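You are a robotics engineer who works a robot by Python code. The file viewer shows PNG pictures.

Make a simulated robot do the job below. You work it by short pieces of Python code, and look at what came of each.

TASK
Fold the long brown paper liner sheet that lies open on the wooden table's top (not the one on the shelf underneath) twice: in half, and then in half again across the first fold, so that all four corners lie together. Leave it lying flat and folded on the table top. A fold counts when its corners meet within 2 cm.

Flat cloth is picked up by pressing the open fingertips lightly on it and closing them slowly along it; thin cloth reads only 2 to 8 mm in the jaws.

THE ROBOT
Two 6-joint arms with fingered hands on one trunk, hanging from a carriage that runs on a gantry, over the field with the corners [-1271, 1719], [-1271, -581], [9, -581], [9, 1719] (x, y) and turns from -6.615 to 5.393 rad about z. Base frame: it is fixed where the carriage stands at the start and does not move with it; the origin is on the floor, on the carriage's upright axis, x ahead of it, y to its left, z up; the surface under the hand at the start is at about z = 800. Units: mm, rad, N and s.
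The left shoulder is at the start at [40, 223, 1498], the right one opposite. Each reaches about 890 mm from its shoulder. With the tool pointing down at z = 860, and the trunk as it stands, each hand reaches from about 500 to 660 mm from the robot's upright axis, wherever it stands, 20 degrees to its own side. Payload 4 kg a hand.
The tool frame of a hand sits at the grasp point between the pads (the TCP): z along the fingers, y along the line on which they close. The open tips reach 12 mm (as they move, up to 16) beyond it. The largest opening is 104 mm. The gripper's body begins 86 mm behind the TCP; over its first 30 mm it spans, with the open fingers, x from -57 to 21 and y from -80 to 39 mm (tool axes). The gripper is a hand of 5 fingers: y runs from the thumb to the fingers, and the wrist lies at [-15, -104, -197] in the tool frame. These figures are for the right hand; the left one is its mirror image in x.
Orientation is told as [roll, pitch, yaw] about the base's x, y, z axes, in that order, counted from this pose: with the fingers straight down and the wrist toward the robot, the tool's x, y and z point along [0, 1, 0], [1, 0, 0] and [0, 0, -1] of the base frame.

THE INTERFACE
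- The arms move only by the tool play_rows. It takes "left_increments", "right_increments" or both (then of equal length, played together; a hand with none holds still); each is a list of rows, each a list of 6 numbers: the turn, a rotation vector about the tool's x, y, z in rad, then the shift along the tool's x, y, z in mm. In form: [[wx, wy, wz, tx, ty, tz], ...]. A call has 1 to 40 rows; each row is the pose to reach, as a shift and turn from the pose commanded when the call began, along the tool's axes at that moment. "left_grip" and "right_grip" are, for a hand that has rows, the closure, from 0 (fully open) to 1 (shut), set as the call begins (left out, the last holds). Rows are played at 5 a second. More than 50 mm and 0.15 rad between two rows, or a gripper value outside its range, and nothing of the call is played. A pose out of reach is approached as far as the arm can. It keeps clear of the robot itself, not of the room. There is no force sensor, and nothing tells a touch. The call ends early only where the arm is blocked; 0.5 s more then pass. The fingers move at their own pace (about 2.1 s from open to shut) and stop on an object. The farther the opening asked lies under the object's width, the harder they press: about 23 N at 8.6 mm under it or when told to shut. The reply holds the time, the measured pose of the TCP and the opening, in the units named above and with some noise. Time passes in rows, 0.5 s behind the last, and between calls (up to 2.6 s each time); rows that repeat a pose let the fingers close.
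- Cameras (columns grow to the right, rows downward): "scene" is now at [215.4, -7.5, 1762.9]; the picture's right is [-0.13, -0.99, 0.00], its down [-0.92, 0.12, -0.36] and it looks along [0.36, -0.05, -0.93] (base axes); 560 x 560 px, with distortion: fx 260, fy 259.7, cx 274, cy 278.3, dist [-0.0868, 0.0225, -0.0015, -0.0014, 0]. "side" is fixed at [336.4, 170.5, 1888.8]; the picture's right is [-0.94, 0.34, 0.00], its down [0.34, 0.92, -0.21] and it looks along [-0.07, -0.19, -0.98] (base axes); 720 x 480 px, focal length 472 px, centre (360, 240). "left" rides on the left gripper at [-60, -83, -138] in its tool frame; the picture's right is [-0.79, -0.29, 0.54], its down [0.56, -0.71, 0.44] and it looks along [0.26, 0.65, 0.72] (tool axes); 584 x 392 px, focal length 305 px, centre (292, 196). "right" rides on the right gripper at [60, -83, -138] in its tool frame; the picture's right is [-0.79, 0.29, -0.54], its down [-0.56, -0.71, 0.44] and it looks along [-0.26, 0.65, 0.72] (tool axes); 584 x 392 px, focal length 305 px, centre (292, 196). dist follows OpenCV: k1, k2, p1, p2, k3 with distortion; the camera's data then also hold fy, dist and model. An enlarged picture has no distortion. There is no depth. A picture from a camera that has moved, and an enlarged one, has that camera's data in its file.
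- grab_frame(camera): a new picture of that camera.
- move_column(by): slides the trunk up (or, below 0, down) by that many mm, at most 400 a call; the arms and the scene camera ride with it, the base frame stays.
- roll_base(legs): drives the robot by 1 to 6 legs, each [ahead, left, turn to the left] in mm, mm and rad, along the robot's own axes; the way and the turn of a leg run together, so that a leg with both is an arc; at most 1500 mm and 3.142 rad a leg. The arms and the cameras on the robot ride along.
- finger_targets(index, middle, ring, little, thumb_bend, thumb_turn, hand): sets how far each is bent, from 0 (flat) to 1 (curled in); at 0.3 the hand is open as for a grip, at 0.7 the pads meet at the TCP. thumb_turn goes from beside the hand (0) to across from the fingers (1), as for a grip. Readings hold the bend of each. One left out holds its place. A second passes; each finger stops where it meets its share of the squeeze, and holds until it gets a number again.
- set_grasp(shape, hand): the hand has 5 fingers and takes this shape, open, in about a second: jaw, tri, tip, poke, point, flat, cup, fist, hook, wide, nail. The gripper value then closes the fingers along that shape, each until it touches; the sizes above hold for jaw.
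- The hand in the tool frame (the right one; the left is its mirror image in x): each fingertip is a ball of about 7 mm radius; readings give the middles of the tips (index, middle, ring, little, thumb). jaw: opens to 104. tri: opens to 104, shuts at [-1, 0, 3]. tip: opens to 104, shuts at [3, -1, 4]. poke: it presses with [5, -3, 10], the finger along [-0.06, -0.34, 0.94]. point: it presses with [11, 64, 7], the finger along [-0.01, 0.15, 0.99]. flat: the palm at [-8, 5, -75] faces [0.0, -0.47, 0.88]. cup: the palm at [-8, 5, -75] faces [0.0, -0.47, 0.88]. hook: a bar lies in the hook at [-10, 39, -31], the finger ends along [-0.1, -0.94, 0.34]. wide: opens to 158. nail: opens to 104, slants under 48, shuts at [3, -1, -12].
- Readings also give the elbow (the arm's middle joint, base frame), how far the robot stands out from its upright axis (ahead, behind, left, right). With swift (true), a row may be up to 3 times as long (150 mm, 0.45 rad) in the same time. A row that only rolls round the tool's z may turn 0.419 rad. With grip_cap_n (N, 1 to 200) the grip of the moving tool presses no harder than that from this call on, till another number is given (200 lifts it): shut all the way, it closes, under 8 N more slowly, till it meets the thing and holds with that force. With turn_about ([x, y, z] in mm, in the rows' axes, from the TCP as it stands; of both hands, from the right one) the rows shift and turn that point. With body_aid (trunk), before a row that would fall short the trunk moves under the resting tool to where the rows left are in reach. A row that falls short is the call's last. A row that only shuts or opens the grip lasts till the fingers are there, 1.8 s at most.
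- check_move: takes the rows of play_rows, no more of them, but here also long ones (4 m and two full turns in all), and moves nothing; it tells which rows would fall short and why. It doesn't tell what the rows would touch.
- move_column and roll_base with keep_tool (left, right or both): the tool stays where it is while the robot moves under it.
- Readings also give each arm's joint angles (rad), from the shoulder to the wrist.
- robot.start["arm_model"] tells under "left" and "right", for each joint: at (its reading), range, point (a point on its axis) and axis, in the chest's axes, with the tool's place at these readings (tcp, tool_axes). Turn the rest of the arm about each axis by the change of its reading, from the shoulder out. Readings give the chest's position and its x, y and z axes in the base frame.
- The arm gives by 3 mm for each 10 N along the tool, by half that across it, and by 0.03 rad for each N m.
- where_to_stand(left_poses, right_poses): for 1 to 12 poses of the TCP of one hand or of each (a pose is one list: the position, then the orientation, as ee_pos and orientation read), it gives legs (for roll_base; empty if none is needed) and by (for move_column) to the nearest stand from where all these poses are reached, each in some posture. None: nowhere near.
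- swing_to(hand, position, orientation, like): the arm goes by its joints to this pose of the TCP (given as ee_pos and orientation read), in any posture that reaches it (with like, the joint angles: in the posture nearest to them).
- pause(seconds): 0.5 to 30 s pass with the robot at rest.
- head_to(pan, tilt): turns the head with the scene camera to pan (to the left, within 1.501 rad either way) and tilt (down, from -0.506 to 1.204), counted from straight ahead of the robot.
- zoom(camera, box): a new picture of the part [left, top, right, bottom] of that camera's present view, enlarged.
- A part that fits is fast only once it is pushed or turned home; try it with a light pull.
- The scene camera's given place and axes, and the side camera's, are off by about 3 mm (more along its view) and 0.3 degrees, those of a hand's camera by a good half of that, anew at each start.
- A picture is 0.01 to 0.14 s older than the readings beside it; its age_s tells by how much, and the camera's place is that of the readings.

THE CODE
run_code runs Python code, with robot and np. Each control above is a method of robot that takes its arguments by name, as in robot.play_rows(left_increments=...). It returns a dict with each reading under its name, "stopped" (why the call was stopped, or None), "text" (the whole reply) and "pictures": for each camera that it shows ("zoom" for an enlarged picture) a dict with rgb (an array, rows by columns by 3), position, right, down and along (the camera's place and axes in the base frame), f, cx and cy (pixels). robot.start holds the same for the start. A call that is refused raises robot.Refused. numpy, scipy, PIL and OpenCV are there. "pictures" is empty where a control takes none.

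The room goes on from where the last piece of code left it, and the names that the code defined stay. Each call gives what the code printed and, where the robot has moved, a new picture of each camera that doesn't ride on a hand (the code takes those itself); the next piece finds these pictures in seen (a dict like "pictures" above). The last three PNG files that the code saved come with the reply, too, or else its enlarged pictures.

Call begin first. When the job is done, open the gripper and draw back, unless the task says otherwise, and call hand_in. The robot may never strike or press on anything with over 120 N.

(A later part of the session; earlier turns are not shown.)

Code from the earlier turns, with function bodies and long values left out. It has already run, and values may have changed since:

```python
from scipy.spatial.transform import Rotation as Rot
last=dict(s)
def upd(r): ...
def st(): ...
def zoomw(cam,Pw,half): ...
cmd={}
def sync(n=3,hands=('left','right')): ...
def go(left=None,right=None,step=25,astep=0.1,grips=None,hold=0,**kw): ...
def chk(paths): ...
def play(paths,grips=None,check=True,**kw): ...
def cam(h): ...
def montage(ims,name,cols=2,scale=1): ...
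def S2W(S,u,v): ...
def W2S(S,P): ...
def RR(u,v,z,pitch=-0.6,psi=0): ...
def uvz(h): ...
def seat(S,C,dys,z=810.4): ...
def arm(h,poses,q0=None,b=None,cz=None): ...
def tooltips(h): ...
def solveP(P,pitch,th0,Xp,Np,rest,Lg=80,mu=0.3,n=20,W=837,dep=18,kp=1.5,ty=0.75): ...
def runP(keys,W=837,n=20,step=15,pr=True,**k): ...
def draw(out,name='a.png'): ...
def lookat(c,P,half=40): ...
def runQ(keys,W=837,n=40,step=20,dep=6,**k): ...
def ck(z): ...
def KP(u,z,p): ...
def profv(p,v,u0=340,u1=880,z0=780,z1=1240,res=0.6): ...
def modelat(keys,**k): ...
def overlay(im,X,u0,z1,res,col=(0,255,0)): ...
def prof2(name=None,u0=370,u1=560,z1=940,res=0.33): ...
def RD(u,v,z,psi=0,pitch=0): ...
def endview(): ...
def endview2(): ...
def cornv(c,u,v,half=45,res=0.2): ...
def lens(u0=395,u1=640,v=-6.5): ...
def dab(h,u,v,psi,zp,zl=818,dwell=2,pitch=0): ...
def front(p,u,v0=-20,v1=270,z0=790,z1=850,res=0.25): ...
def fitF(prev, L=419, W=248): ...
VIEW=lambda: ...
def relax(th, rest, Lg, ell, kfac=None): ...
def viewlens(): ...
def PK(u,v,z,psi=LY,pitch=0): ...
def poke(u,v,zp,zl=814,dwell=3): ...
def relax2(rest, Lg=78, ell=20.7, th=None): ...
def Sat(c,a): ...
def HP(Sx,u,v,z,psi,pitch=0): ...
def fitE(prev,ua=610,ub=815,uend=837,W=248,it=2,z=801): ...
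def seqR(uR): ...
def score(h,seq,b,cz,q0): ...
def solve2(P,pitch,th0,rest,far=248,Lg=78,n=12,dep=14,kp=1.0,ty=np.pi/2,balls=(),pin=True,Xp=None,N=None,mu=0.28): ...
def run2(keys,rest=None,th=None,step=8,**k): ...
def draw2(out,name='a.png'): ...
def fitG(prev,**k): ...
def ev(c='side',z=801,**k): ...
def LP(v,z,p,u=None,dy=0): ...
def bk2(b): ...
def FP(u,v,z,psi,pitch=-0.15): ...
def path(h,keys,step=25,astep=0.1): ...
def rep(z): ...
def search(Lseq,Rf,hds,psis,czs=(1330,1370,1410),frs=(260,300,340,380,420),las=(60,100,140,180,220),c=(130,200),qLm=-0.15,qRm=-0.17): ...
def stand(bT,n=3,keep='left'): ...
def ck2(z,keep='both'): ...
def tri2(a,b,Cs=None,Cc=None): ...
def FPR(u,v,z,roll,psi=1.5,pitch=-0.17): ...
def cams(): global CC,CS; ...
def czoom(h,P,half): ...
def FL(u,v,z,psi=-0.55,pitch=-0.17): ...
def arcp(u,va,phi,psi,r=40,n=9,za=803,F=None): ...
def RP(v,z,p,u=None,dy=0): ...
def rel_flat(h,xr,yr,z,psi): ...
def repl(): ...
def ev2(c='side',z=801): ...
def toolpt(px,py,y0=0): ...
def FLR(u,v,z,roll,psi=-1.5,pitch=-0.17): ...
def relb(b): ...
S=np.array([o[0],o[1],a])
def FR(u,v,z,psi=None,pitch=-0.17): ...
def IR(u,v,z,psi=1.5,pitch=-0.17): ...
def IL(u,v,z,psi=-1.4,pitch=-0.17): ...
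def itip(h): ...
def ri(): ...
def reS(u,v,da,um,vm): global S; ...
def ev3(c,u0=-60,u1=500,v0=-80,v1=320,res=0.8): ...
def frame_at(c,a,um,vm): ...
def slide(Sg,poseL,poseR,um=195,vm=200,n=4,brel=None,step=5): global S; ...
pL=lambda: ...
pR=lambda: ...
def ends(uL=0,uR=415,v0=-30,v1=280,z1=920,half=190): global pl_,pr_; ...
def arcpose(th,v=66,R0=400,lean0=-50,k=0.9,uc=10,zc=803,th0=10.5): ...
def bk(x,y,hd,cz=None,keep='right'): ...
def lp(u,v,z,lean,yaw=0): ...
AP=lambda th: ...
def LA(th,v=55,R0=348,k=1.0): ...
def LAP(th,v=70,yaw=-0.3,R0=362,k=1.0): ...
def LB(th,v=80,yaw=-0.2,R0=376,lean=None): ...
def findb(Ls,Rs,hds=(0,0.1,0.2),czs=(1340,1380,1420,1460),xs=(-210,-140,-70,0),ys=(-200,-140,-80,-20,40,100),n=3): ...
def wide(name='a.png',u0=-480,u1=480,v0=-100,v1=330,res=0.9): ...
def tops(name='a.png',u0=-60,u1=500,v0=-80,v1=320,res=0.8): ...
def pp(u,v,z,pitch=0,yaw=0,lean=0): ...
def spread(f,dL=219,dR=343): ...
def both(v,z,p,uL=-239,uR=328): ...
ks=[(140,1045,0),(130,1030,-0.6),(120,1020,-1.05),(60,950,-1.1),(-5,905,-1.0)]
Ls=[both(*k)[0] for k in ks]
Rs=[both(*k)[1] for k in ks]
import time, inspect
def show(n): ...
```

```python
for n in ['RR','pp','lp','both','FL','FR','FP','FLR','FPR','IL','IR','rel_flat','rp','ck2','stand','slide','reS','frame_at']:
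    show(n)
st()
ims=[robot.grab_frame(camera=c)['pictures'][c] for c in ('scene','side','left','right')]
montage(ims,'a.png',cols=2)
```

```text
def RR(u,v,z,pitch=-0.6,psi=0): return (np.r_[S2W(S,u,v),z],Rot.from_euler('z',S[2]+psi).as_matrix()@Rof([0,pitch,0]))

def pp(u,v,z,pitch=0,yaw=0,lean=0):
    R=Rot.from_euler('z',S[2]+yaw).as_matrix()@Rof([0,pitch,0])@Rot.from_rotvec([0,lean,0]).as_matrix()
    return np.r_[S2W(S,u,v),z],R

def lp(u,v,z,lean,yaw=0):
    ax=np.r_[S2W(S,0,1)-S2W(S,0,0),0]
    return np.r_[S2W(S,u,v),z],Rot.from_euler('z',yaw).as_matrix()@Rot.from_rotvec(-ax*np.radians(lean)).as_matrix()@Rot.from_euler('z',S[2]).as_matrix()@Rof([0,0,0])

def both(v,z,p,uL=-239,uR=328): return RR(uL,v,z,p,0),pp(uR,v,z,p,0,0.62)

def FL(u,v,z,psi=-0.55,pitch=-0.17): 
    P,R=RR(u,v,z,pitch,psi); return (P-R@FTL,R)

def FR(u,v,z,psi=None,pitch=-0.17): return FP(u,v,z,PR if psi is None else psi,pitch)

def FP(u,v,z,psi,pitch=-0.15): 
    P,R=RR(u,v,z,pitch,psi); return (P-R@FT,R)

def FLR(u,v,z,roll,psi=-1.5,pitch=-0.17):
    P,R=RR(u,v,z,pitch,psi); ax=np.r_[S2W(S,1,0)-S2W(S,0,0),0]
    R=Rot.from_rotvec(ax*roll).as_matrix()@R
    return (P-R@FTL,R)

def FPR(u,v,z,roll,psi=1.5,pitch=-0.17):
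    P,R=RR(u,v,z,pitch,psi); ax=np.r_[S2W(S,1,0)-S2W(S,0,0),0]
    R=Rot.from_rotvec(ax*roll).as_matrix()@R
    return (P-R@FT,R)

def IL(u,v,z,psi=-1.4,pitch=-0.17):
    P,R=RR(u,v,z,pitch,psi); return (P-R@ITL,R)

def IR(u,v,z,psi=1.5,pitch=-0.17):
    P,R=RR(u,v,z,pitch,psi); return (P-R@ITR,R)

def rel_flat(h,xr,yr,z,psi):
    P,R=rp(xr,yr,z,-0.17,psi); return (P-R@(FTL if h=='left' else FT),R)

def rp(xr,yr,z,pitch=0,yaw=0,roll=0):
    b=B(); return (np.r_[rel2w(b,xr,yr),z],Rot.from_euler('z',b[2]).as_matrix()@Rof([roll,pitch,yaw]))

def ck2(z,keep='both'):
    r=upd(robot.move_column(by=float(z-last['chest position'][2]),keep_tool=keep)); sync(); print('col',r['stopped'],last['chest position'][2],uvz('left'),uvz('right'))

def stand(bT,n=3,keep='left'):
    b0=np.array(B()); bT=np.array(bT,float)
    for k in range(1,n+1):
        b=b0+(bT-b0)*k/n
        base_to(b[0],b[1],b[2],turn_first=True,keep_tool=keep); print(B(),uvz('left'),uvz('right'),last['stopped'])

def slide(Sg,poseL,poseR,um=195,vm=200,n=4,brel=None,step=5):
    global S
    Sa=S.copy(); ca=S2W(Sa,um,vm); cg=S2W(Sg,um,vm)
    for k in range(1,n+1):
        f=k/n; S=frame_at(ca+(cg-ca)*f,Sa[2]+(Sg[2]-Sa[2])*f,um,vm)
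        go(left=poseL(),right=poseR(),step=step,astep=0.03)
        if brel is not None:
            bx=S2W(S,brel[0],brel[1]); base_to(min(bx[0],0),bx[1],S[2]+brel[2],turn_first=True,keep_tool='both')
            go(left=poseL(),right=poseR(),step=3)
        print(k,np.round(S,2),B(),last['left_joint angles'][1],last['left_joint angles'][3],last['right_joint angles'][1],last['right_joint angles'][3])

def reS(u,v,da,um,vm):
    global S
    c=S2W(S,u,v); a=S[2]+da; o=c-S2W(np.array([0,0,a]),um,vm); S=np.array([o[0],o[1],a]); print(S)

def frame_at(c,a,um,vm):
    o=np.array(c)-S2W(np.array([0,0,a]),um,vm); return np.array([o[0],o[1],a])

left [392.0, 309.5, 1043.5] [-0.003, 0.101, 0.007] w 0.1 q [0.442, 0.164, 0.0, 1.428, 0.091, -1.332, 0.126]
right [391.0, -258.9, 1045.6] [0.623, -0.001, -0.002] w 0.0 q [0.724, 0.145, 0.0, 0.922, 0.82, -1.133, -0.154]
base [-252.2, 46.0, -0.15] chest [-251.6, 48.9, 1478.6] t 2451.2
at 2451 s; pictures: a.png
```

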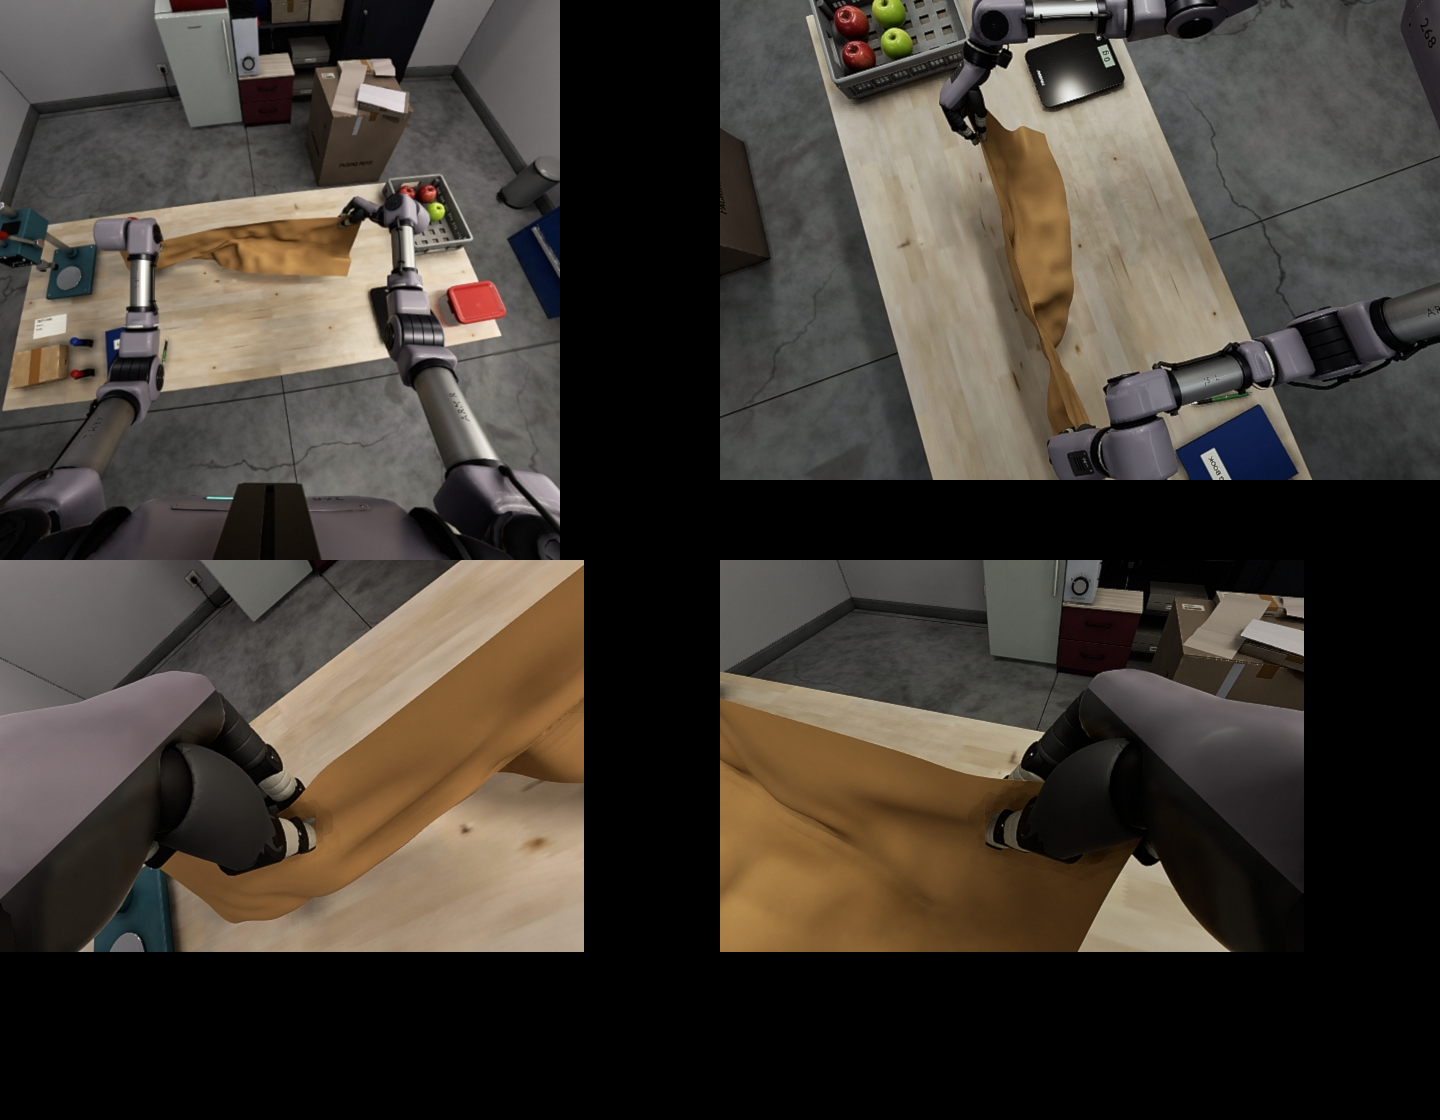

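```python
sync()
print(uvz('left'),uvz('right'))
ks=[(140,1045,0),(130,1030,-0.6),(120,1020,-1.05),(60,950,-1.1),(-5,905,-1.0)]
for b,cz in (((-250,0,0),1480),((-330,-40,0),1400),((-300,0,0),1440)):
    Ls=[both(*k)[0] for k in ks]; Rs=[both(*k)[1] for k in ks]
    print(b,cz); print(np.round(arm('left',Ls,b=b,cz=cz),2)); print(np.round(arm('right',Rs,b=b,cz=cz),2))
```

```text
[-239.5  140.  1043.5] [ 328.9  139.  1045.6]
(-250, 0, 0) 1480
[[ 0.    0.45  0.49  0.5   0.09  0.    1.32  0.09 -1.18 -0.02]
 [ 0.    0.23  0.5   0.16  0.1   0.    1.47  0.12 -0.39 -0.03]
 [ 0.    0.24  0.48  0.13  0.08  0.    1.14 -0.    0.43  0.08]
 [ 0.    0.22  0.47  0.09  0.07  0.    0.88  0.01  0.77  0.06]
 [ 0.    0.24  0.47 -0.05  0.07  0.    0.95  0.01  0.75  0.06]]
[[ 0.    0.33  0.64  0.5   0.24  0.    1.26  0.81 -1.13  0.06]
 [ 0.    0.19  0.72  0.25  0.31  0.    1.35  1.46 -0.61 -0.69]
 [ 0.    0.17  0.36  0.35  0.35  0.    0.83  2.5  -0.92 -1.91]
 [ 0.05  0.08  0.16  0.5   0.32  0.    0.2   2.6  -1.36 -2.24]
 [ 0.    0.04  0.15  0.4   0.33  0.    0.18  2.6  -1.38 -2.25]]
(-330, -40, 0) 1400
[[ 0.    0.29  0.55  0.85  0.14  0.    0.96  0.15 -1.18 -0.09]
 [ 0.    0.29  0.58  0.43  0.18  0.    1.35  0.24 -0.53 -0.08]
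 [ 0.04  0.01  0.71  0.29  0.31  0.    1.4   1.71 -0.04 -1.41]
 [ 0.21  0.01  0.71  0.1   0.31  0.    1.57  1.71  0.02 -1.41]
 [ 0.15  0.02  0.67 -0.07  0.27  0.    1.62  1.46  0.03 -1.19]]
[[ 0.    0.27  0.53  0.81  0.13  0.    1.    0.68 -1.17  0.09]
 [ 0.    0.23  0.59  0.48  0.19  0.    1.28  1.13 -0.67 -0.45]
 [ 0.    0.17  0.61  0.48  0.28  0.    0.97  2.25 -0.71 -1.67]
 [ 0.    0.16  0.36  0.4   0.28  0.    0.78  2.5  -0.92 -1.99]
 [ 0.    0.21  0.37  0.19  0.3   0.    1.    2.49 -0.83 -1.92]]
(-300, 0, 0) 1440
[[ 0.    0.37  0.48  0.69  0.08  0.    1.13  0.08 -1.18 -0.04]
 [ 0.    0.26  0.49  0.32  0.09  0.    1.39  0.12 -0.46 -0.04]
 [ 0.    0.2   0.48  0.25  0.08  0.    1.11 -0.03  0.34  0.1 ]
 [ 0.    0.24  0.47  0.17  0.07  0.    0.94  0.    0.64  0.07]
 [ 0.    0.26  0.48 -0.    0.07  0.    1.06  0.01  0.59  0.07]]
[[ 0.    0.27  0.61  0.7   0.21  0.    1.06  0.78 -1.14  0.03]
 [ 0.    0.2   0.69  0.41  0.29  0.    1.25  1.36 -0.65 -0.61]
 [ 0.    0.15  0.45  0.47  0.34  0.    0.8   2.41 -0.87 -1.82]
 [ 0.01  0.01  0.08  0.65  0.32  0.    0.12  2.55 -1.32 -2.21]
 [ 0.    0.14 -0.13  0.64  0.33  0.   -0.1   2.53 -1.42 -2.27]]
at 2453 s; pictures: scene, side
```

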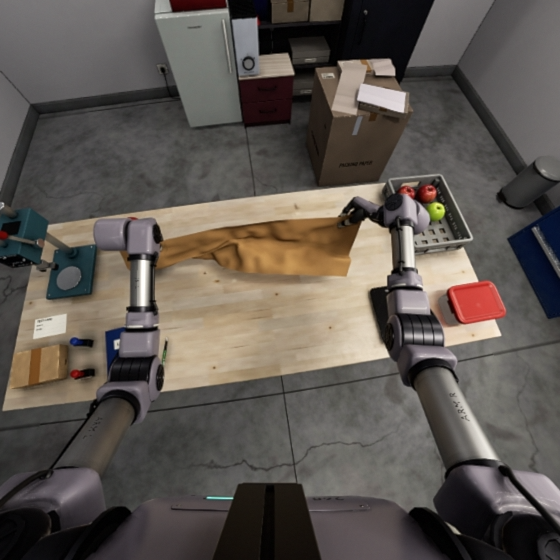

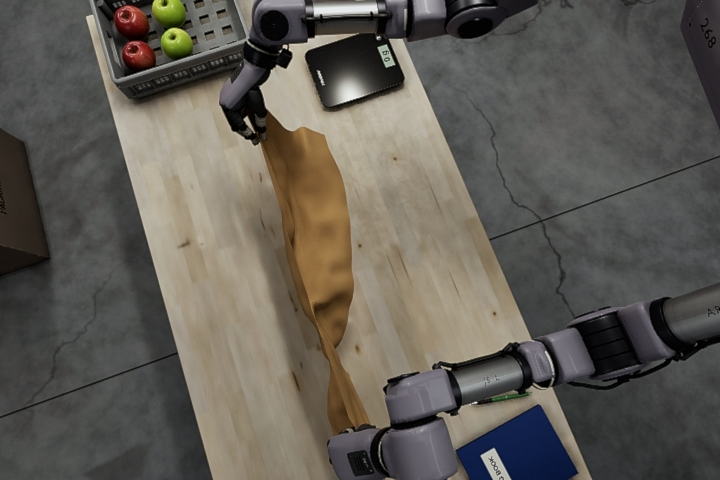

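```python
bk(-250,0,0,None,'both')
L,R=both(140,1045,0); go(left=L,right=R,step=5,astep=0.03)
st()
ks=[(130,1030,-0.6),(120,1020,-1.05)]
Lp=path('left',[both(*k)[0] for k in ks],step=10,astep=0.05); Rp=path('right',[both(*k)[1] for k in ks],step=10,astep=0.05)
print(len(Lp),len(Rp))
n=min(len(Lp),len(Rp))
def bpath(ks,n):
    out=[[],[]]
    for a,b in zip(ks[:-1],ks[1:]):
        for i in range(1,n+1):
            k=np.array(a)+(np.array(b)-np.array(a))*i/n
            L,R=both(*k); out[0].append(L); out[1].append(R)
    return {'left':out[0],'right':out[1]}
pth=bpath([(140,1045,0),(130,1030,-0.6),(120,1020,-1.05)],11)
print(chk(pth))
```

```text
[-249.8, -1.1, 0.011] None [ 323.6  140.5 1045.4] [-242.3  138.9 1043.5]
left [393.0, 307.9, 1045.0] [-0.005, 0.0, 0.002] w 0.1 q [0.513, 0.08, 0.0, 1.314, 0.093, -1.185, -0.024]
right [392.4, -259.4, 1046.5] [0.617, 0.0, 0.003] w 0.0 q [0.501, 0.244, 0.0, 1.262, 0.813, -1.131, 0.061]
base [-249.8, -1.1, 0.011] chest [-250.0, -0.4, 1477.5] t 2460.0
22 23
[('left hand would fall short', "row 21, 22 (row 21: the arm can't take that pose from this posture; short by 3.0 mm and 0.087 rad; another posture of the arm reaches the last pose; with body_aid the robot looks for a place from which the rows are in reach)")]
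at 2460 s; pictures: scene, side
```

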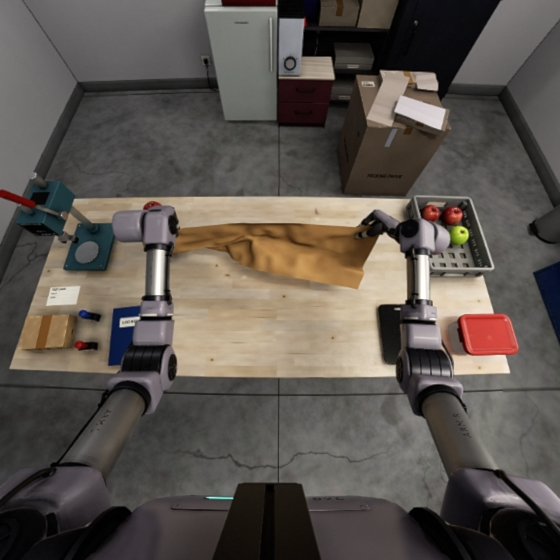

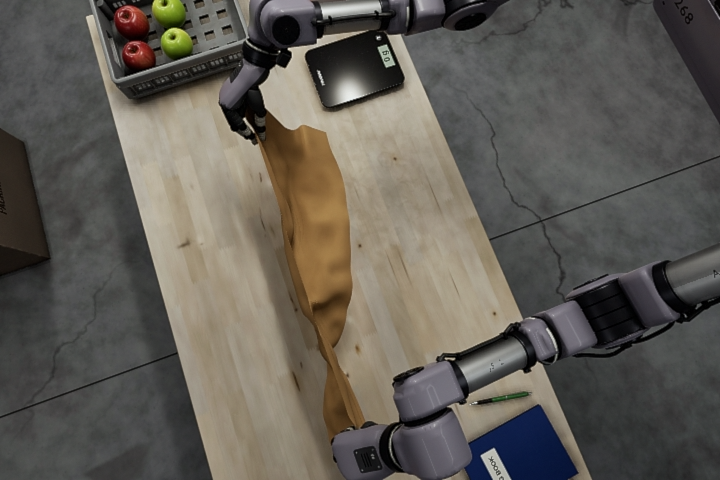

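```python
play({h:pl[:13] for h,pl in pth.items()})
st()
for dy in (-0.06,-0.03,0,0.03,0.06):
    ks=[(128,1028,-0.68),(120,1020,-1.05)]
    p=bpath(ks,8)
    Lp=[(P,Rot.from_euler('z',dy).as_matrix()@R) for P,R in p['left']]
    print(dy,np.round(arm('left',Lp)[:,[7,8,9]],2).tolist(),chk({'left':Lp}))
```

```text
left [379.8, 310.1, 1028.7] [-0.003, -0.68, -0.002] w 0.1 q [0.138, 0.094, 0.0, 1.463, 0.161, -0.278, -0.066]
right [381.3, -258.5, 1027.8] [0.62, -0.677, 0.002] w 0.0 q [0.243, 0.339, 0.0, 1.316, 1.66, -0.581, -0.895]
base [-249.8, -1.1, 0.011] chest [-249.9, -0.5, 1477.5] t 2464.0
-0.06 [[0.46, -0.25, -0.34], [0.56, -0.2, -0.44], [0.73, -0.15, -0.59], [1.0, -0.12, -0.83], [1.51, -0.09, -1.28], [2.68, -0.22, -2.34], [2.88, -0.33, -2.54], [2.97, -0.42, -2.63]] [('left hand would fall short', "row 7, 8 (row 7: the arm can't take that pose from this posture; short by 3.0 mm and 0.087 rad; another posture of the arm reaches the last pose; with body_aid the robot looks for a place from which the rows are in reach)")]
-0.03 [[0.33, -0.23, -0.23], [0.43, -0.17, -0.32], [0.58, -0.12, -0.47], [0.84, -0.08, -0.7], [1.32, -0.06, -1.13], [1.93, -0.05, -1.65], [1.93, -0.03, -1.65], [1.93, -0.02, -1.65]] [('left hand would fall short', "row 7, 8 (row 7: the arm can't take that pose from this posture; short by 3.0 mm and 0.07 rad; another posture of the arm reaches the last pose; with body_aid the robot looks for a place from which the rows are in reach)")]
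0 [[0.19, -0.2, -0.11], [0.25, -0.14, -0.17], [0.38, -0.08, -0.29], [0.63, -0.05, -0.53], [1.11, -0.03, -0.95], [1.85, -0.02, -1.59], [1.85, -0.01, -1.6], [1.77, 0.01, -1.54]] [('left hand would fall short', "row 7, 8 (row 7: the arm can't take that pose from this posture; short by 2.0 mm and 0.07 rad; another posture of the arm reaches the last pose; with body_aid the robot looks for a place from which the rows are in reach)")]
0.03 [[0.02, -0.17, 0.05], [-0.01, -0.09, 0.07], [0.08, -0.02, -0.01], [0.2, 0.03, -0.13], [0.08, 0.14, -0.02], [0.06, 0.23, -0.0], [0.05, 0.32, 0.01], [0.05, 0.4, 0.01]] []
0.06 [[-0.23, -0.13, 0.29], [-0.17, -0.06, 0.23], [-0.18, 0.02, 0.23], [0.32, 0.0, -0.27], [0.35, 0.09, -0.3], [0.24, 0.19, -0.19], [0.16, 0.29, -0.11], [0.13, 0.38, -0.08]] [('left hand would fall short', "row 3, 4, 5, 6, 7, 8 (row 3: the arm can't take that pose from this posture; short by 2.0 mm and 0.07 rad; another posture of the arm reaches the last pose; with body_aid the robot looks for a place from which the rows are in reach)")]
at 2465 s; pictures: scene, side
```

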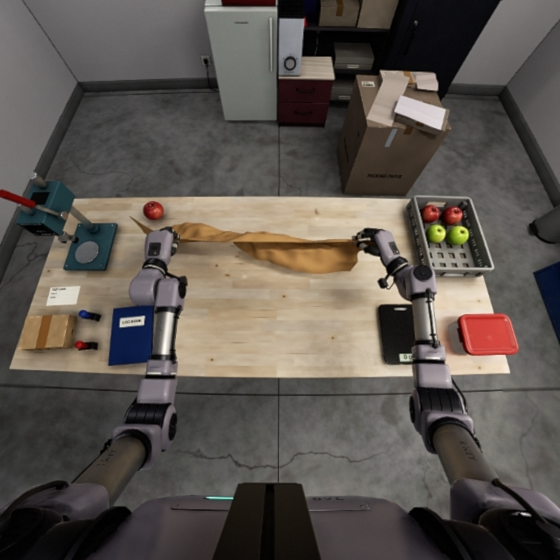

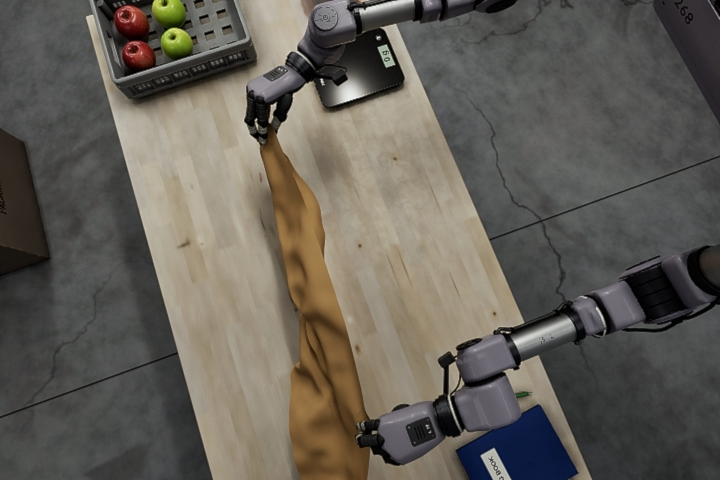

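```python
def both(v,z,p,uL=-239,uR=328,yl=0.03): return RR(uL,v,z,p,yl),pp(uR,v,z,p,0,0.62)
p=bpath([(128,1028,-0.68),(120,1020,-1.05)],8)
play(p); st()
montage([cam('left'),cam('right')],'a.png')
```

```text
clock: 2466.1
left_ee_pos: [375.5, 308.3, 1024.9]
left_orientation: [0.0, -0.808, 0.021]
left_gripper_width: 0.1
left_shape: tri
left_bend: [0.7, 0.69, 1.0, 1.0, 0.7, 1.0]
left_fingertips: [[-6.2, 2.2, 3.7], [9.5, 5.1, 5.6], [26.9, -4.6, -65.9], [42.3, -6.5, -71.1], [2.1, -10.5, 3.4]]
left_joint angles: [0.115, 0.072, 0.0, 1.34, -0.108, -0.003, 0.182]
left_elbow: [-142.1, 248.6, 1138.7]
left hand out of reach, approached as far as the arm can: row 4 (row 4: the arm can't take that pose from this posture; short by 2.0 mm and 0.052 rad)
right_ee_pos: [375.9, -258.5, 1023.9]
right_orientation: [0.621, -0.866, 0.0]
right_gripper_width: 0.0
right_shape: tri
right_bend: [0.69, 0.71, 1.0, 1.0, 0.7, 1.0]
right_fingertips: [[5.9, 4.1, 3.9], [-9.8, 1.7, 4.0], [-26.8, -4.2, -65.3], [-42.8, -6.2, -70.4], [-0.7, -9.1, 3.4]]
right_joint angles: [0.26, 0.368, 0.0, 1.136, 2.187, -0.656, -1.477]
right_elbow: [-97.8, -345.9, 1176.0]
left joints allow a turn about the tool's z of: [0.0, 0.0]
right joints allow a turn about the tool's z of: [0.175, -0.698]
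trunk travel left (down, up): [-651.0, 149.0]
robot x, y, heading: [-249.8, -1.1, 0.011]
stands out: [649.0, 94.0, 367.0, 452.0]
chest position: [-250.0, -0.4, 1477.5]
chest axes: [[1.0, 0.0044, 0.0], [-0.0044, 1.0, 0.0001], [0.0, -0.0001, 1.0]]
head pan, tilt: [0.0, 1.201]
Traceback (most recent call last):
  File "code338", line 3, in <module>
    play(p); st()
    ~~~~^^^
  File "code9", line 22, in play
    print(r['text']); sync(); raise RuntimeError('stopped %s %s'%(odd,big))
                              ^^^^^^^^^^^^^^^^^^^^^^^^^^^^^^^^^^^^^^^^^^^^^
RuntimeError: stopped ['left hand out of reach, approached as far as the arm can'] []
at 2468 s; pictures: scene, side
```

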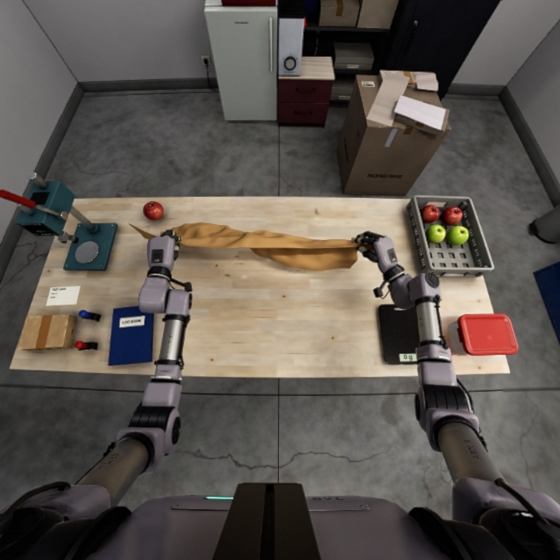

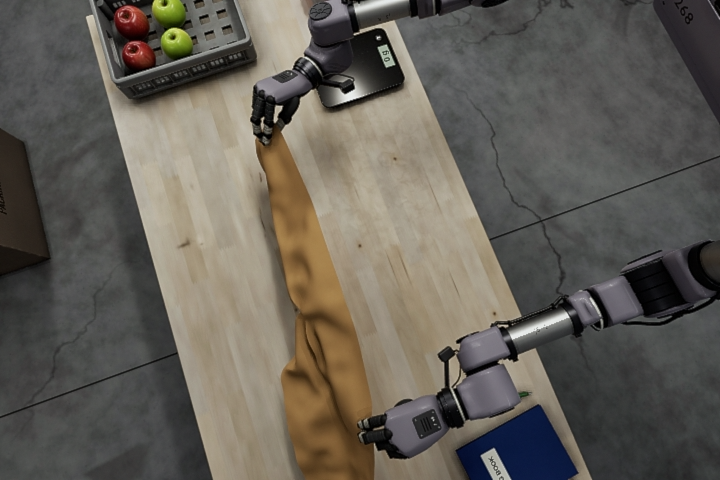

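```python
print([ (j['range']) for j in robot.start['arm_model']['left']['joints']] if 'joints' in robot.start['arm_model']['left'] else robot.start['arm_model']['left'].keys())
for dy in (0,0.015,0.03,0.045):
    for p0 in (-0.87,-0.92,-0.95):
        Lp=[RR(-239,123,1024,p0,dy),RR(-239,121,1022,p0-0.1,dy),RR(-239,120,1020,-1.08,dy)]
        print(dy,p0,np.round(arm('left',Lp)[:,[7,8,9]],2).tolist(),len(chk({'left':Lp})))
```

```text
dict_keys(['at', 'range', 'point', 'axis', 'slides', 'tcp', 'tool_axes'])
0 -0.87 [[-0.19, 0.13, 0.27], [-0.06, 0.28, 0.13], [-0.02, 0.48, 0.09]] 0
0 -0.92 [[-0.11, 0.2, 0.18], [-0.04, 0.37, 0.11], [-0.02, 0.48, 0.09]] 0
0 -0.95 [[-0.08, 0.24, 0.15], [-0.03, 0.42, 0.1], [-0.02, 0.48, 0.09]] 0
0.015 -0.87 [[-0.08, 0.1, 0.15], [-0.0, 0.27, 0.07], [0.01, 0.47, 0.05]] 0
0.015 -0.92 [[-0.02, 0.18, 0.09], [0.0, 0.35, 0.06], [0.01, 0.47, 0.05]] 0
0.015 -0.95 [[1.69, -0.01, -1.47], [1.69, 0.01, -1.48], [1.69, 0.02, -1.48]] 0
0.03 -0.87 [[0.18, 0.04, -0.12], [0.06, 0.25, 0.0], [0.04, 0.46, 0.01]] 0
0.03 -0.92 [[0.08, 0.15, -0.01], [0.05, 0.34, 0.01], [0.04, 0.46, 0.01]] 0
0.03 -0.95 [[1.67, 0.01, -1.46], [1.67, 0.02, -1.47], [1.67, 0.03, -1.47]] 0
0.045 -0.87 [[0.35, 0.01, -0.29], [1.55, 0.03, -1.37], [1.55, 0.03, -1.39]] 0
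0.045 -0.92 [[0.23, 0.12, -0.17], [0.1, 0.33, -0.05], [0.08, 0.45, -0.03]] 1
0.045 -0.95 [[0.16, 0.19, -0.1], [0.09, 0.39, -0.04], [0.08, 0.45, -0.03]] 0
at 2468 s; pictures: scene, side
```

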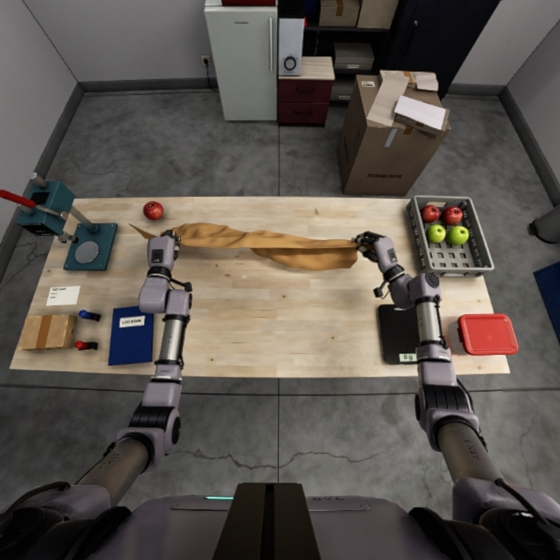

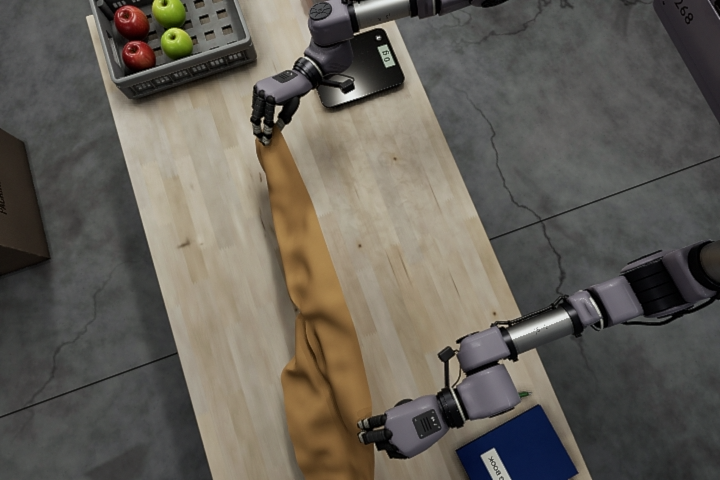

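```python
def both(v,z,p,uL=-239,uR=328,yl=0.01): return RR(uL,v,z,p,yl),pp(uR,v,z,p,0,0.62)
ks=[(123,1024,-0.92),(121,1022,-1.0),(120,1020,-1.08)]
play({'left':[both(*k)[0] for k in ks],'right':[both(*k)[1] for k in ks]}); st()
montage([cam('left'),cam('right')],'a.png')
```

```text
left [374.3, 309.0, 1020.4] [-0.006, -1.08, 0.016] w 0.1 q [0.141, 0.068, 0.0, 1.115, 0.019, 0.471, 0.051]
right [373.0, -257.4, 1020.6] [0.614, -1.079, 0.005] w 0.0 q [0.358, 0.356, 0.0, 0.798, 2.538, -0.949, -1.958]
base [-249.8, -1.2, 0.009] chest [-249.9, -0.4, 1477.5] t 2469.2
at 2470 s; pictures: scene, side, a.png
```

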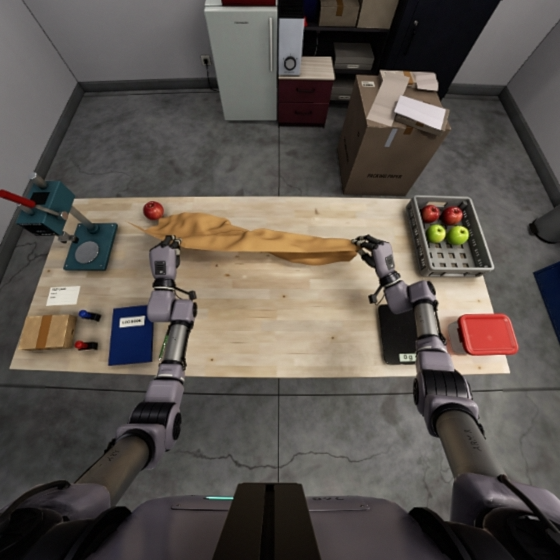

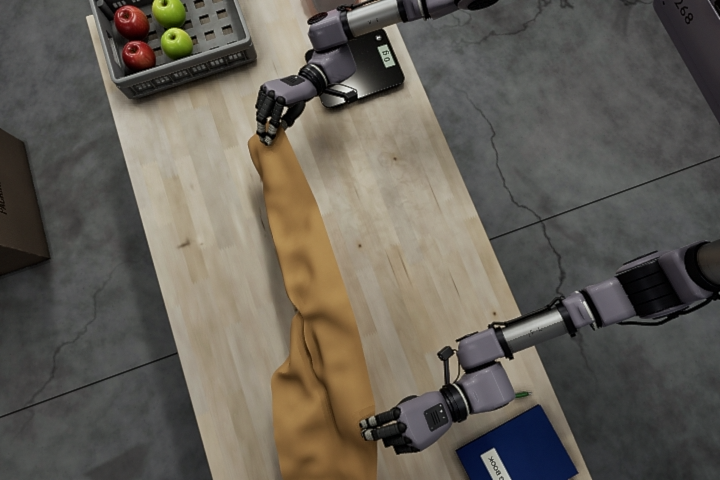

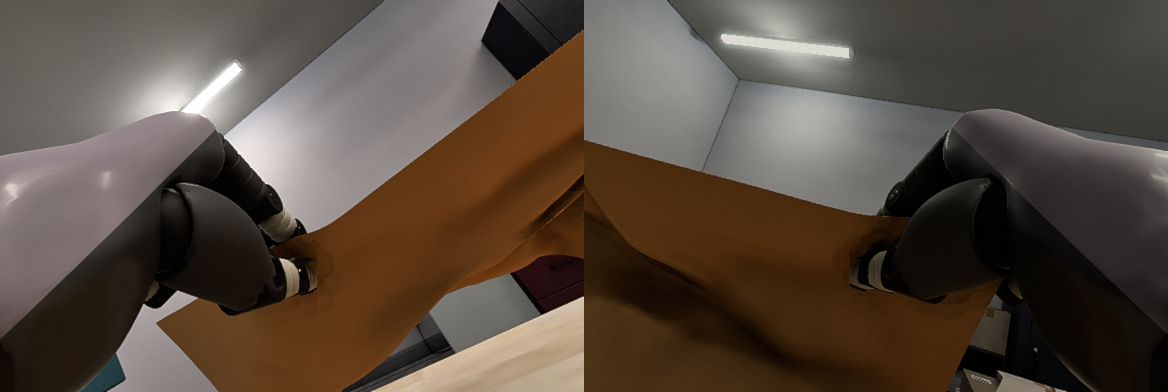

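```python
pc=zoomw('scene',np.r_[S2W(S,0,150),900],130); ps=zoomw('side',np.r_[S2W(S,0,150),900],239)
montage([pc,ps],'a.png',cols=2,scale=1)
print(pc['rgb'].shape,ps['rgb'].shape)
```

```text
(560, 560, 3) (480, 720, 3)
at 2470 s; pictures: a.png
```

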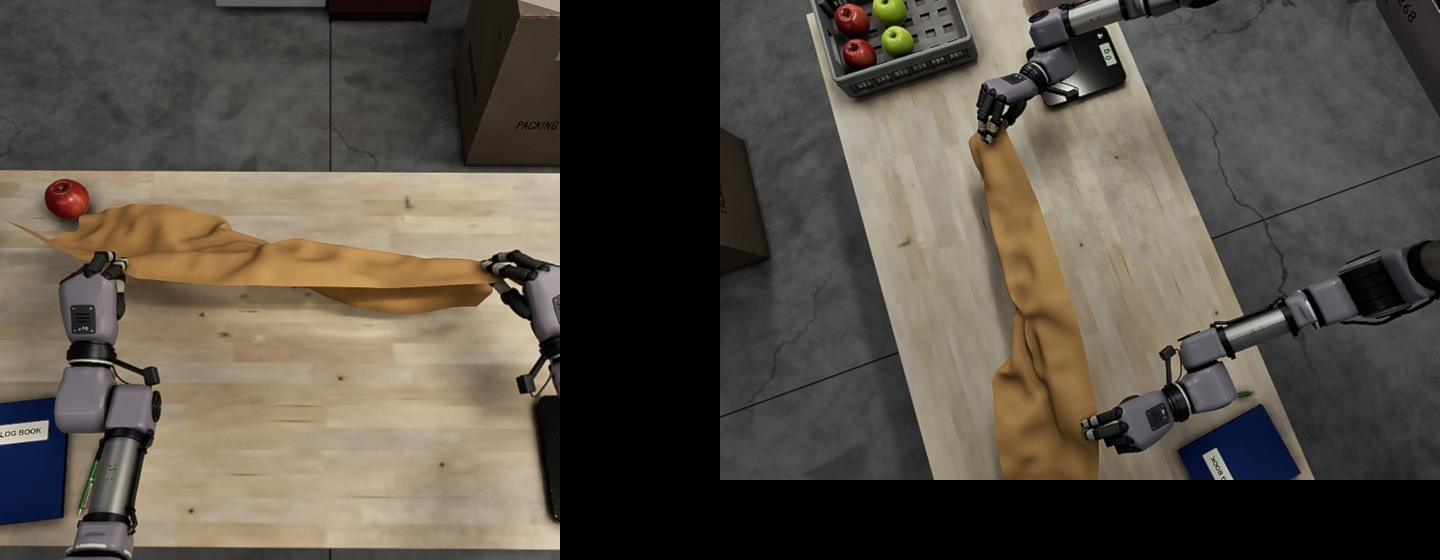

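```python
def bp(p,px,z):
    d=np.array(p['along'])+np.array(p['right'])*(px[0]-p['cx'])/p['f']+np.array(p['down'])*(px[1]-p['cy'])/p['f']
    P=np.array(p['position'])+d*(z-p['position'][2])/d[2]
    return np.round(np.r_[W2S(S,P),z],0)
for px in ((400,313),(477,305),(350,305),(400,256),(300,240),(400,287)):
    print(px,[bp(pc,px,z).tolist() for z in (805,840,880,930,1020)])
for px in ((272,200),(285,270),(255,140),(300,310),(273,375)):
    print(px,[bp(ps,px,z).tolist() for z in (805,840,880,930,1020)])
```

```text
(400, 313) [[221.0, 137.0, 805.0], [215.0, 121.0, 840.0], [209.0, 103.0, 880.0], [201.0, 80.0, 930.0], [186.0, 40.0, 1020.0]]
(477, 305) [[371.0, 155.0, 805.0], [359.0, 138.0, 840.0], [347.0, 119.0, 880.0], [331.0, 96.0, 930.0], [302.0, 53.0, 1020.0]]
(350, 305) [[125.0, 153.0, 805.0], [123.0, 137.0, 840.0], [120.0, 118.0, 880.0], [117.0, 95.0, 930.0], [112.0, 53.0, 1020.0]]
(400, 256) [[227.0, 262.0, 805.0], [221.0, 242.0, 840.0], [214.0, 218.0, 880.0], [206.0, 189.0, 930.0], [191.0, 137.0, 1020.0]]
(300, 240) [[25.0, 299.0, 805.0], [27.0, 277.0, 840.0], [29.0, 252.0, 880.0], [31.0, 221.0, 930.0], [35.0, 164.0, 1020.0]]
(400, 287) [[224.0, 193.0, 805.0], [218.0, 175.0, 840.0], [211.0, 154.0, 880.0], [203.0, 129.0, 930.0], [188.0, 83.0, 1020.0]]
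(272, 200) [[276.0, 173.0, 805.0], [264.0, 170.0, 840.0], [250.0, 167.0, 880.0], [233.0, 163.0, 930.0], [202.0, 156.0, 1020.0]]
(285, 270) [[106.0, 197.0, 805.0], [100.0, 193.0, 840.0], [92.0, 189.0, 880.0], [82.0, 184.0, 930.0], [65.0, 174.0, 1020.0]]
(255, 140) [[436.0, 166.0, 805.0], [419.0, 163.0, 840.0], [399.0, 160.0, 880.0], [374.0, 156.0, 930.0], [329.0, 150.0, 1020.0]]
(300, 310) [[8.0, 193.0, 805.0], [4.0, 190.0, 840.0], [0.0, 186.0, 880.0], [-5.0, 181.0, 930.0], [-14.0, 172.0, 1020.0]]
(273, 375) [[-106.0, 294.0, 805.0], [-106.0, 287.0, 840.0], [-106.0, 280.0, 880.0], [-106.0, 270.0, 930.0], [-105.0, 252.0, 1020.0]]
at 2470 s; pictures: none, as the robot has not moved
```

```python
ck2(1420,'both')
st()
ks=[(120,1020,-1.08),(100,1005,-1.08),(20,975,-1.08),(-5,950,-1.05)]
Ls=[both(*k)[0] for k in ks]; Rs=[both(*k)[1] for k in ks]
print(np.round(arm('left',Ls),2)); print(np.round(arm('right',Rs),2))
p=bpath(ks,3); print(chk(p))
```

```text
col None 1421.6 [-238.5  122.6 1020.6] [ 327.3  120.8 1020.2]
left [374.6, 308.5, 1020.5] [-0.006, -1.079, 0.016] w 0.1 q [0.084, 0.079, 0.0, 1.382, 0.051, 0.258, 0.03]
right [372.8, -257.3, 1020.1] [0.615, -1.085, 0.004] w 0.0 q [0.237, 0.407, 0.0, 1.169, 2.478, -0.738, -1.77]
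base [-249.8, -1.1, 0.011] chest [-248.9, -0.7, 1421.6] t 2473.3
[[ 0.    0.17  0.48  0.08  0.08  0.    1.37  0.02  0.27  0.06]
 [ 0.    0.19  0.48  0.03  0.08  0.    1.38  0.03  0.31  0.05]
 [ 0.    0.25  0.49 -0.18  0.09  0.    1.5   0.07  0.4   0.02]
 [ 0.    0.27  0.49 -0.23  0.09  0.    1.48  0.07  0.44  0.02]]
[[ 0.    0.23  0.38  0.22  0.41  0.    1.19  2.49 -0.73 -1.76]
 [ 0.    0.25  0.32  0.18  0.42  0.    1.19  2.54 -0.75 -1.82]
 [ 0.    0.3   0.14 -0.04  0.47  0.    1.3   2.72 -0.79 -1.97]
 [ 0.    0.3   0.12 -0.09  0.46  0.    1.27  2.74 -0.82 -2.  ]]
[]
at 2473 s; pictures: scene, side
```

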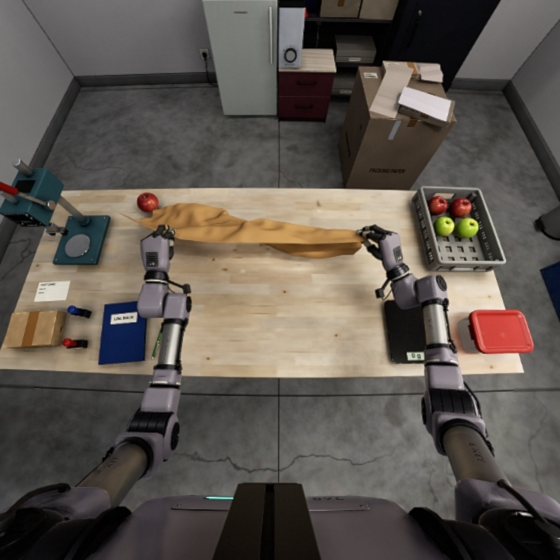

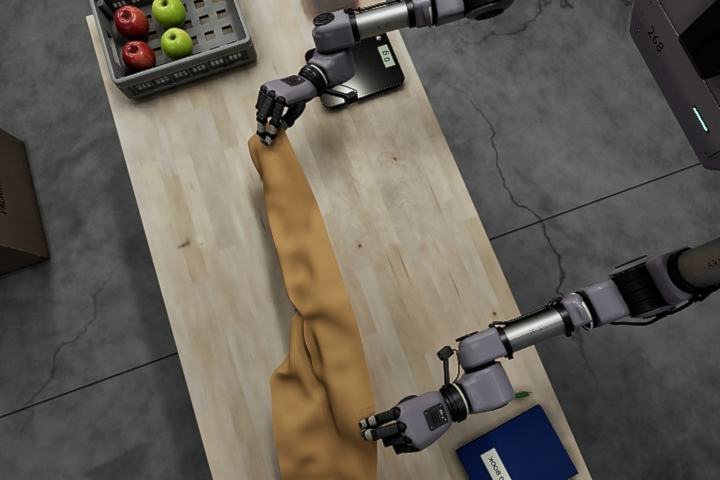

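```python
ks=[(110,1008,-1.08),(80,998,-1.08),(40,982,-1.08),(5,962,-1.06),(-5,950,-1.05)]
play({'left':[both(*k)[0] for k in ks],'right':[both(*k)[1] for k in ks]}); st()
wide()
```

```text
left [243.6, 308.9, 949.3] [-0.005, -1.054, 0.016] w 0.1 q [-0.237, 0.087, 0.0, 1.489, 0.089, 0.447, 0.003]
right [246.9, -257.4, 950.3] [0.621, -1.05, -0.003] w 0.0 q [-0.08, 0.456, 0.0, 1.274, 2.73, -0.822, -1.993]
base [-249.8, -1.1, 0.011] chest [-248.8, -0.7, 1421.6] t 2474.8
at 2475 s; pictures: scene, side, a.png
```

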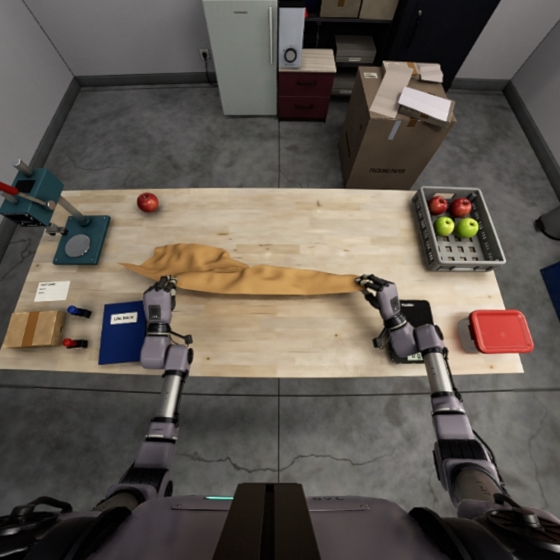

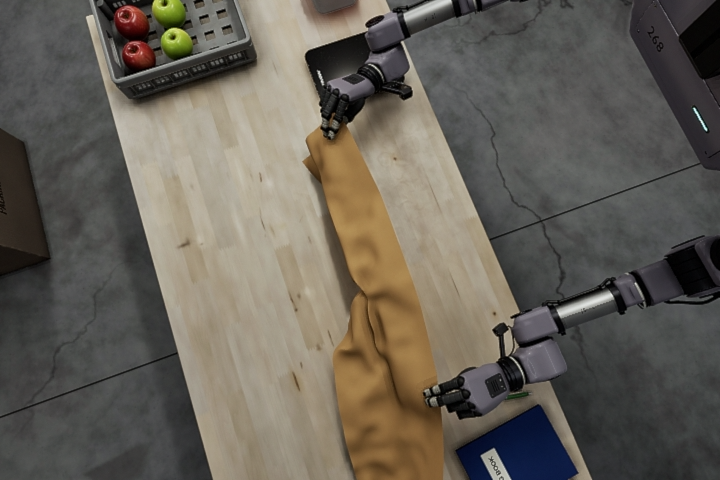

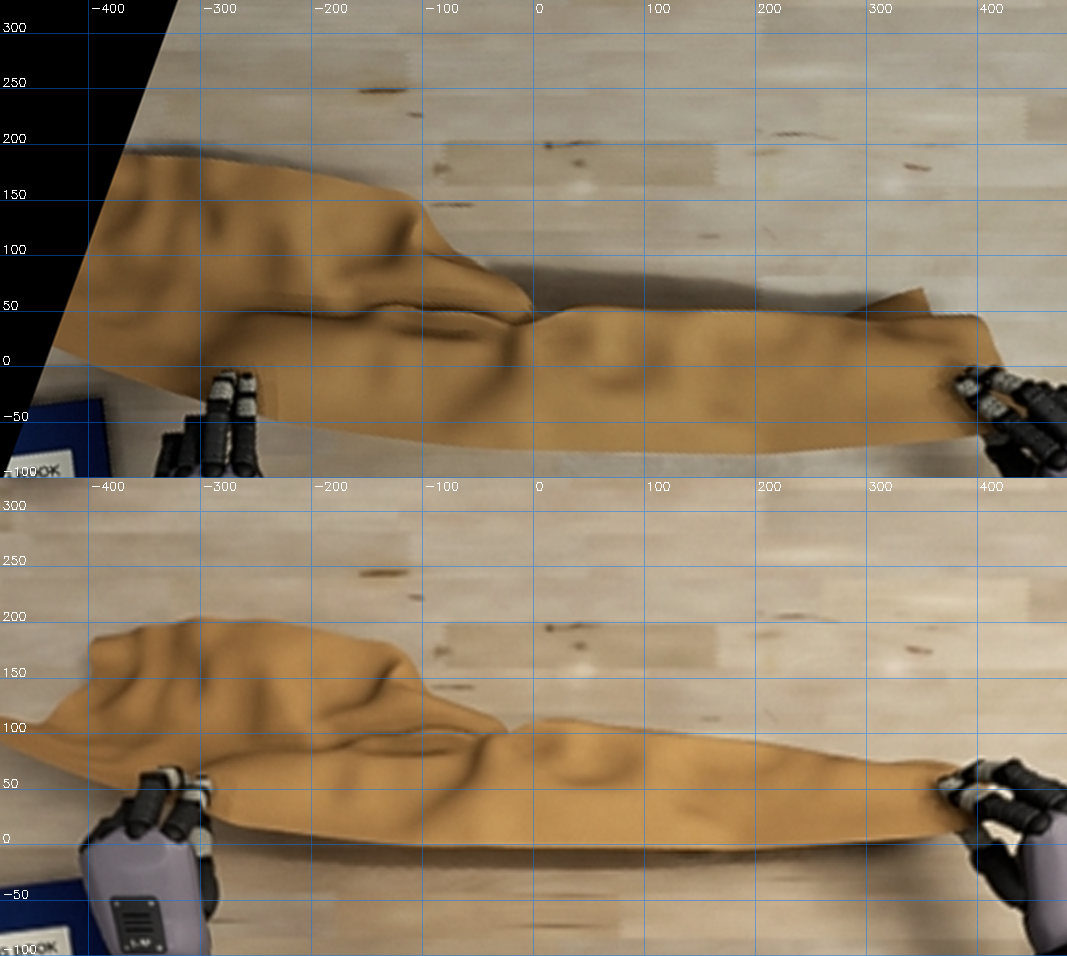

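```python
ks=[(-5,950,-1.05),(60,1020,-1.08),(220,1028,-1.08),(105,980,-1.08),(0,925,-1.05)]
Ls=[both(*k)[0] for k in ks]; Rs=[both(*k)[1] for k in ks]
for b,cz in (((-250,0,0),1420),((-250,0,0),1445),((-280,-15,0),1430)):
    print(b,cz); print(np.round(arm('left',Ls,b=b,cz=cz),2)); print(np.round(arm('right',Rs,b=b,cz=cz),2))
```

```text
(-250, 0, 0) 1420
[[ 0.    0.26  0.49 -0.24  0.09  0.    1.5   0.1   0.43 -0.01]
 [ 0.    0.13  0.5  -0.11  0.1   0.    1.61  0.16  0.22 -0.06]
 [ 0.    0.19  0.47  0.41  0.07  0.    0.96 -0.02  0.36  0.08]
 [ 0.    0.22  0.48  0.06  0.08  0.    1.28  0.05  0.39  0.03]
 [ 0.    0.28  0.48 -0.19  0.08  0.    1.37  0.07  0.52  0.02]]
[[ 0.    0.29  0.15 -0.08  0.45  0.    1.28  2.72 -0.82 -1.98]
 [ 0.    0.27  0.27  0.03  0.47  0.    1.4   2.59 -0.66 -1.79]
 [ 0.01  0.05  0.22  0.82  0.31  0.    0.26  2.41 -1.06 -1.99]
 [ 0.    0.26 -0.45  0.96  0.35  0.   -0.41  2.45 -1.5  -2.33]
 [ 0.    0.31 -0.59  0.84  0.37  0.   -0.56  2.47 -1.7  -2.45]]
(-250, 0, 0) 1445
[[ 0.    0.28  0.49 -0.2   0.08  0.    1.38  0.07  0.52  0.01]
 [ 0.    0.19  0.49 -0.09  0.09  0.    1.5   0.1   0.32 -0.01]
 [ 0.    0.2   0.46  0.45  0.06  0.    0.81 -0.02  0.47  0.07]
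 [ 0.    0.25  0.47  0.09  0.07  0.    1.15  0.03  0.48  0.04]
 [ 0.    0.29  0.48 -0.15  0.08  0.    1.23  0.05  0.61  0.03]]
[[ 0.    0.27  0.16 -0.03  0.42  0.    1.14  2.7  -0.91 -2.02]
 [ 0.    0.27  0.26  0.07  0.44  0.    1.29  2.6  -0.74 -1.86]
 [ 0.08  0.03  0.07  0.86  0.3   0.    0.1   2.45 -1.15 -2.08]
 [ 0.    0.2  -0.27  0.85  0.34  0.   -0.24  2.49 -1.44 -2.29]
 [ 0.    0.25 -0.42  0.73  0.35  0.   -0.39  2.52 -1.64 -2.41]]
(-280, -15, 0) 1430
[[ 0.    0.26  0.52 -0.14  0.12  0.    1.36  0.09  0.47  0.03]
 [ 0.    0.16  0.53 -0.01  0.13  0.    1.46  0.11  0.28  0.02]
 [ 0.    0.16  0.49  0.58  0.08  0.    0.62 -0.05  0.52  0.12]
 [ 0.    0.24  0.5   0.18  0.1   0.    1.08  0.02  0.46  0.08]
 [ 0.    0.27  0.51 -0.08  0.11  0.    1.21  0.06  0.56  0.05]]
[[ 0.    0.26  0.23  0.02  0.39  0.    1.17  2.63 -0.84 -1.97]
 [ 0.    0.24  0.36  0.13  0.4   0.    1.29  2.5  -0.7  -1.78]
 [ 0.11  0.02  0.05  0.92  0.27  0.    0.09  2.44 -1.1  -2.08]
 [ 0.    0.18 -0.22  0.87  0.31  0.   -0.19  2.48 -1.36 -2.26]
 [ 0.    0.26 -0.44  0.79  0.33  0.   -0.41  2.51 -1.59 -2.41]]
at 2475 s; pictures: none, as the robot has not moved
```

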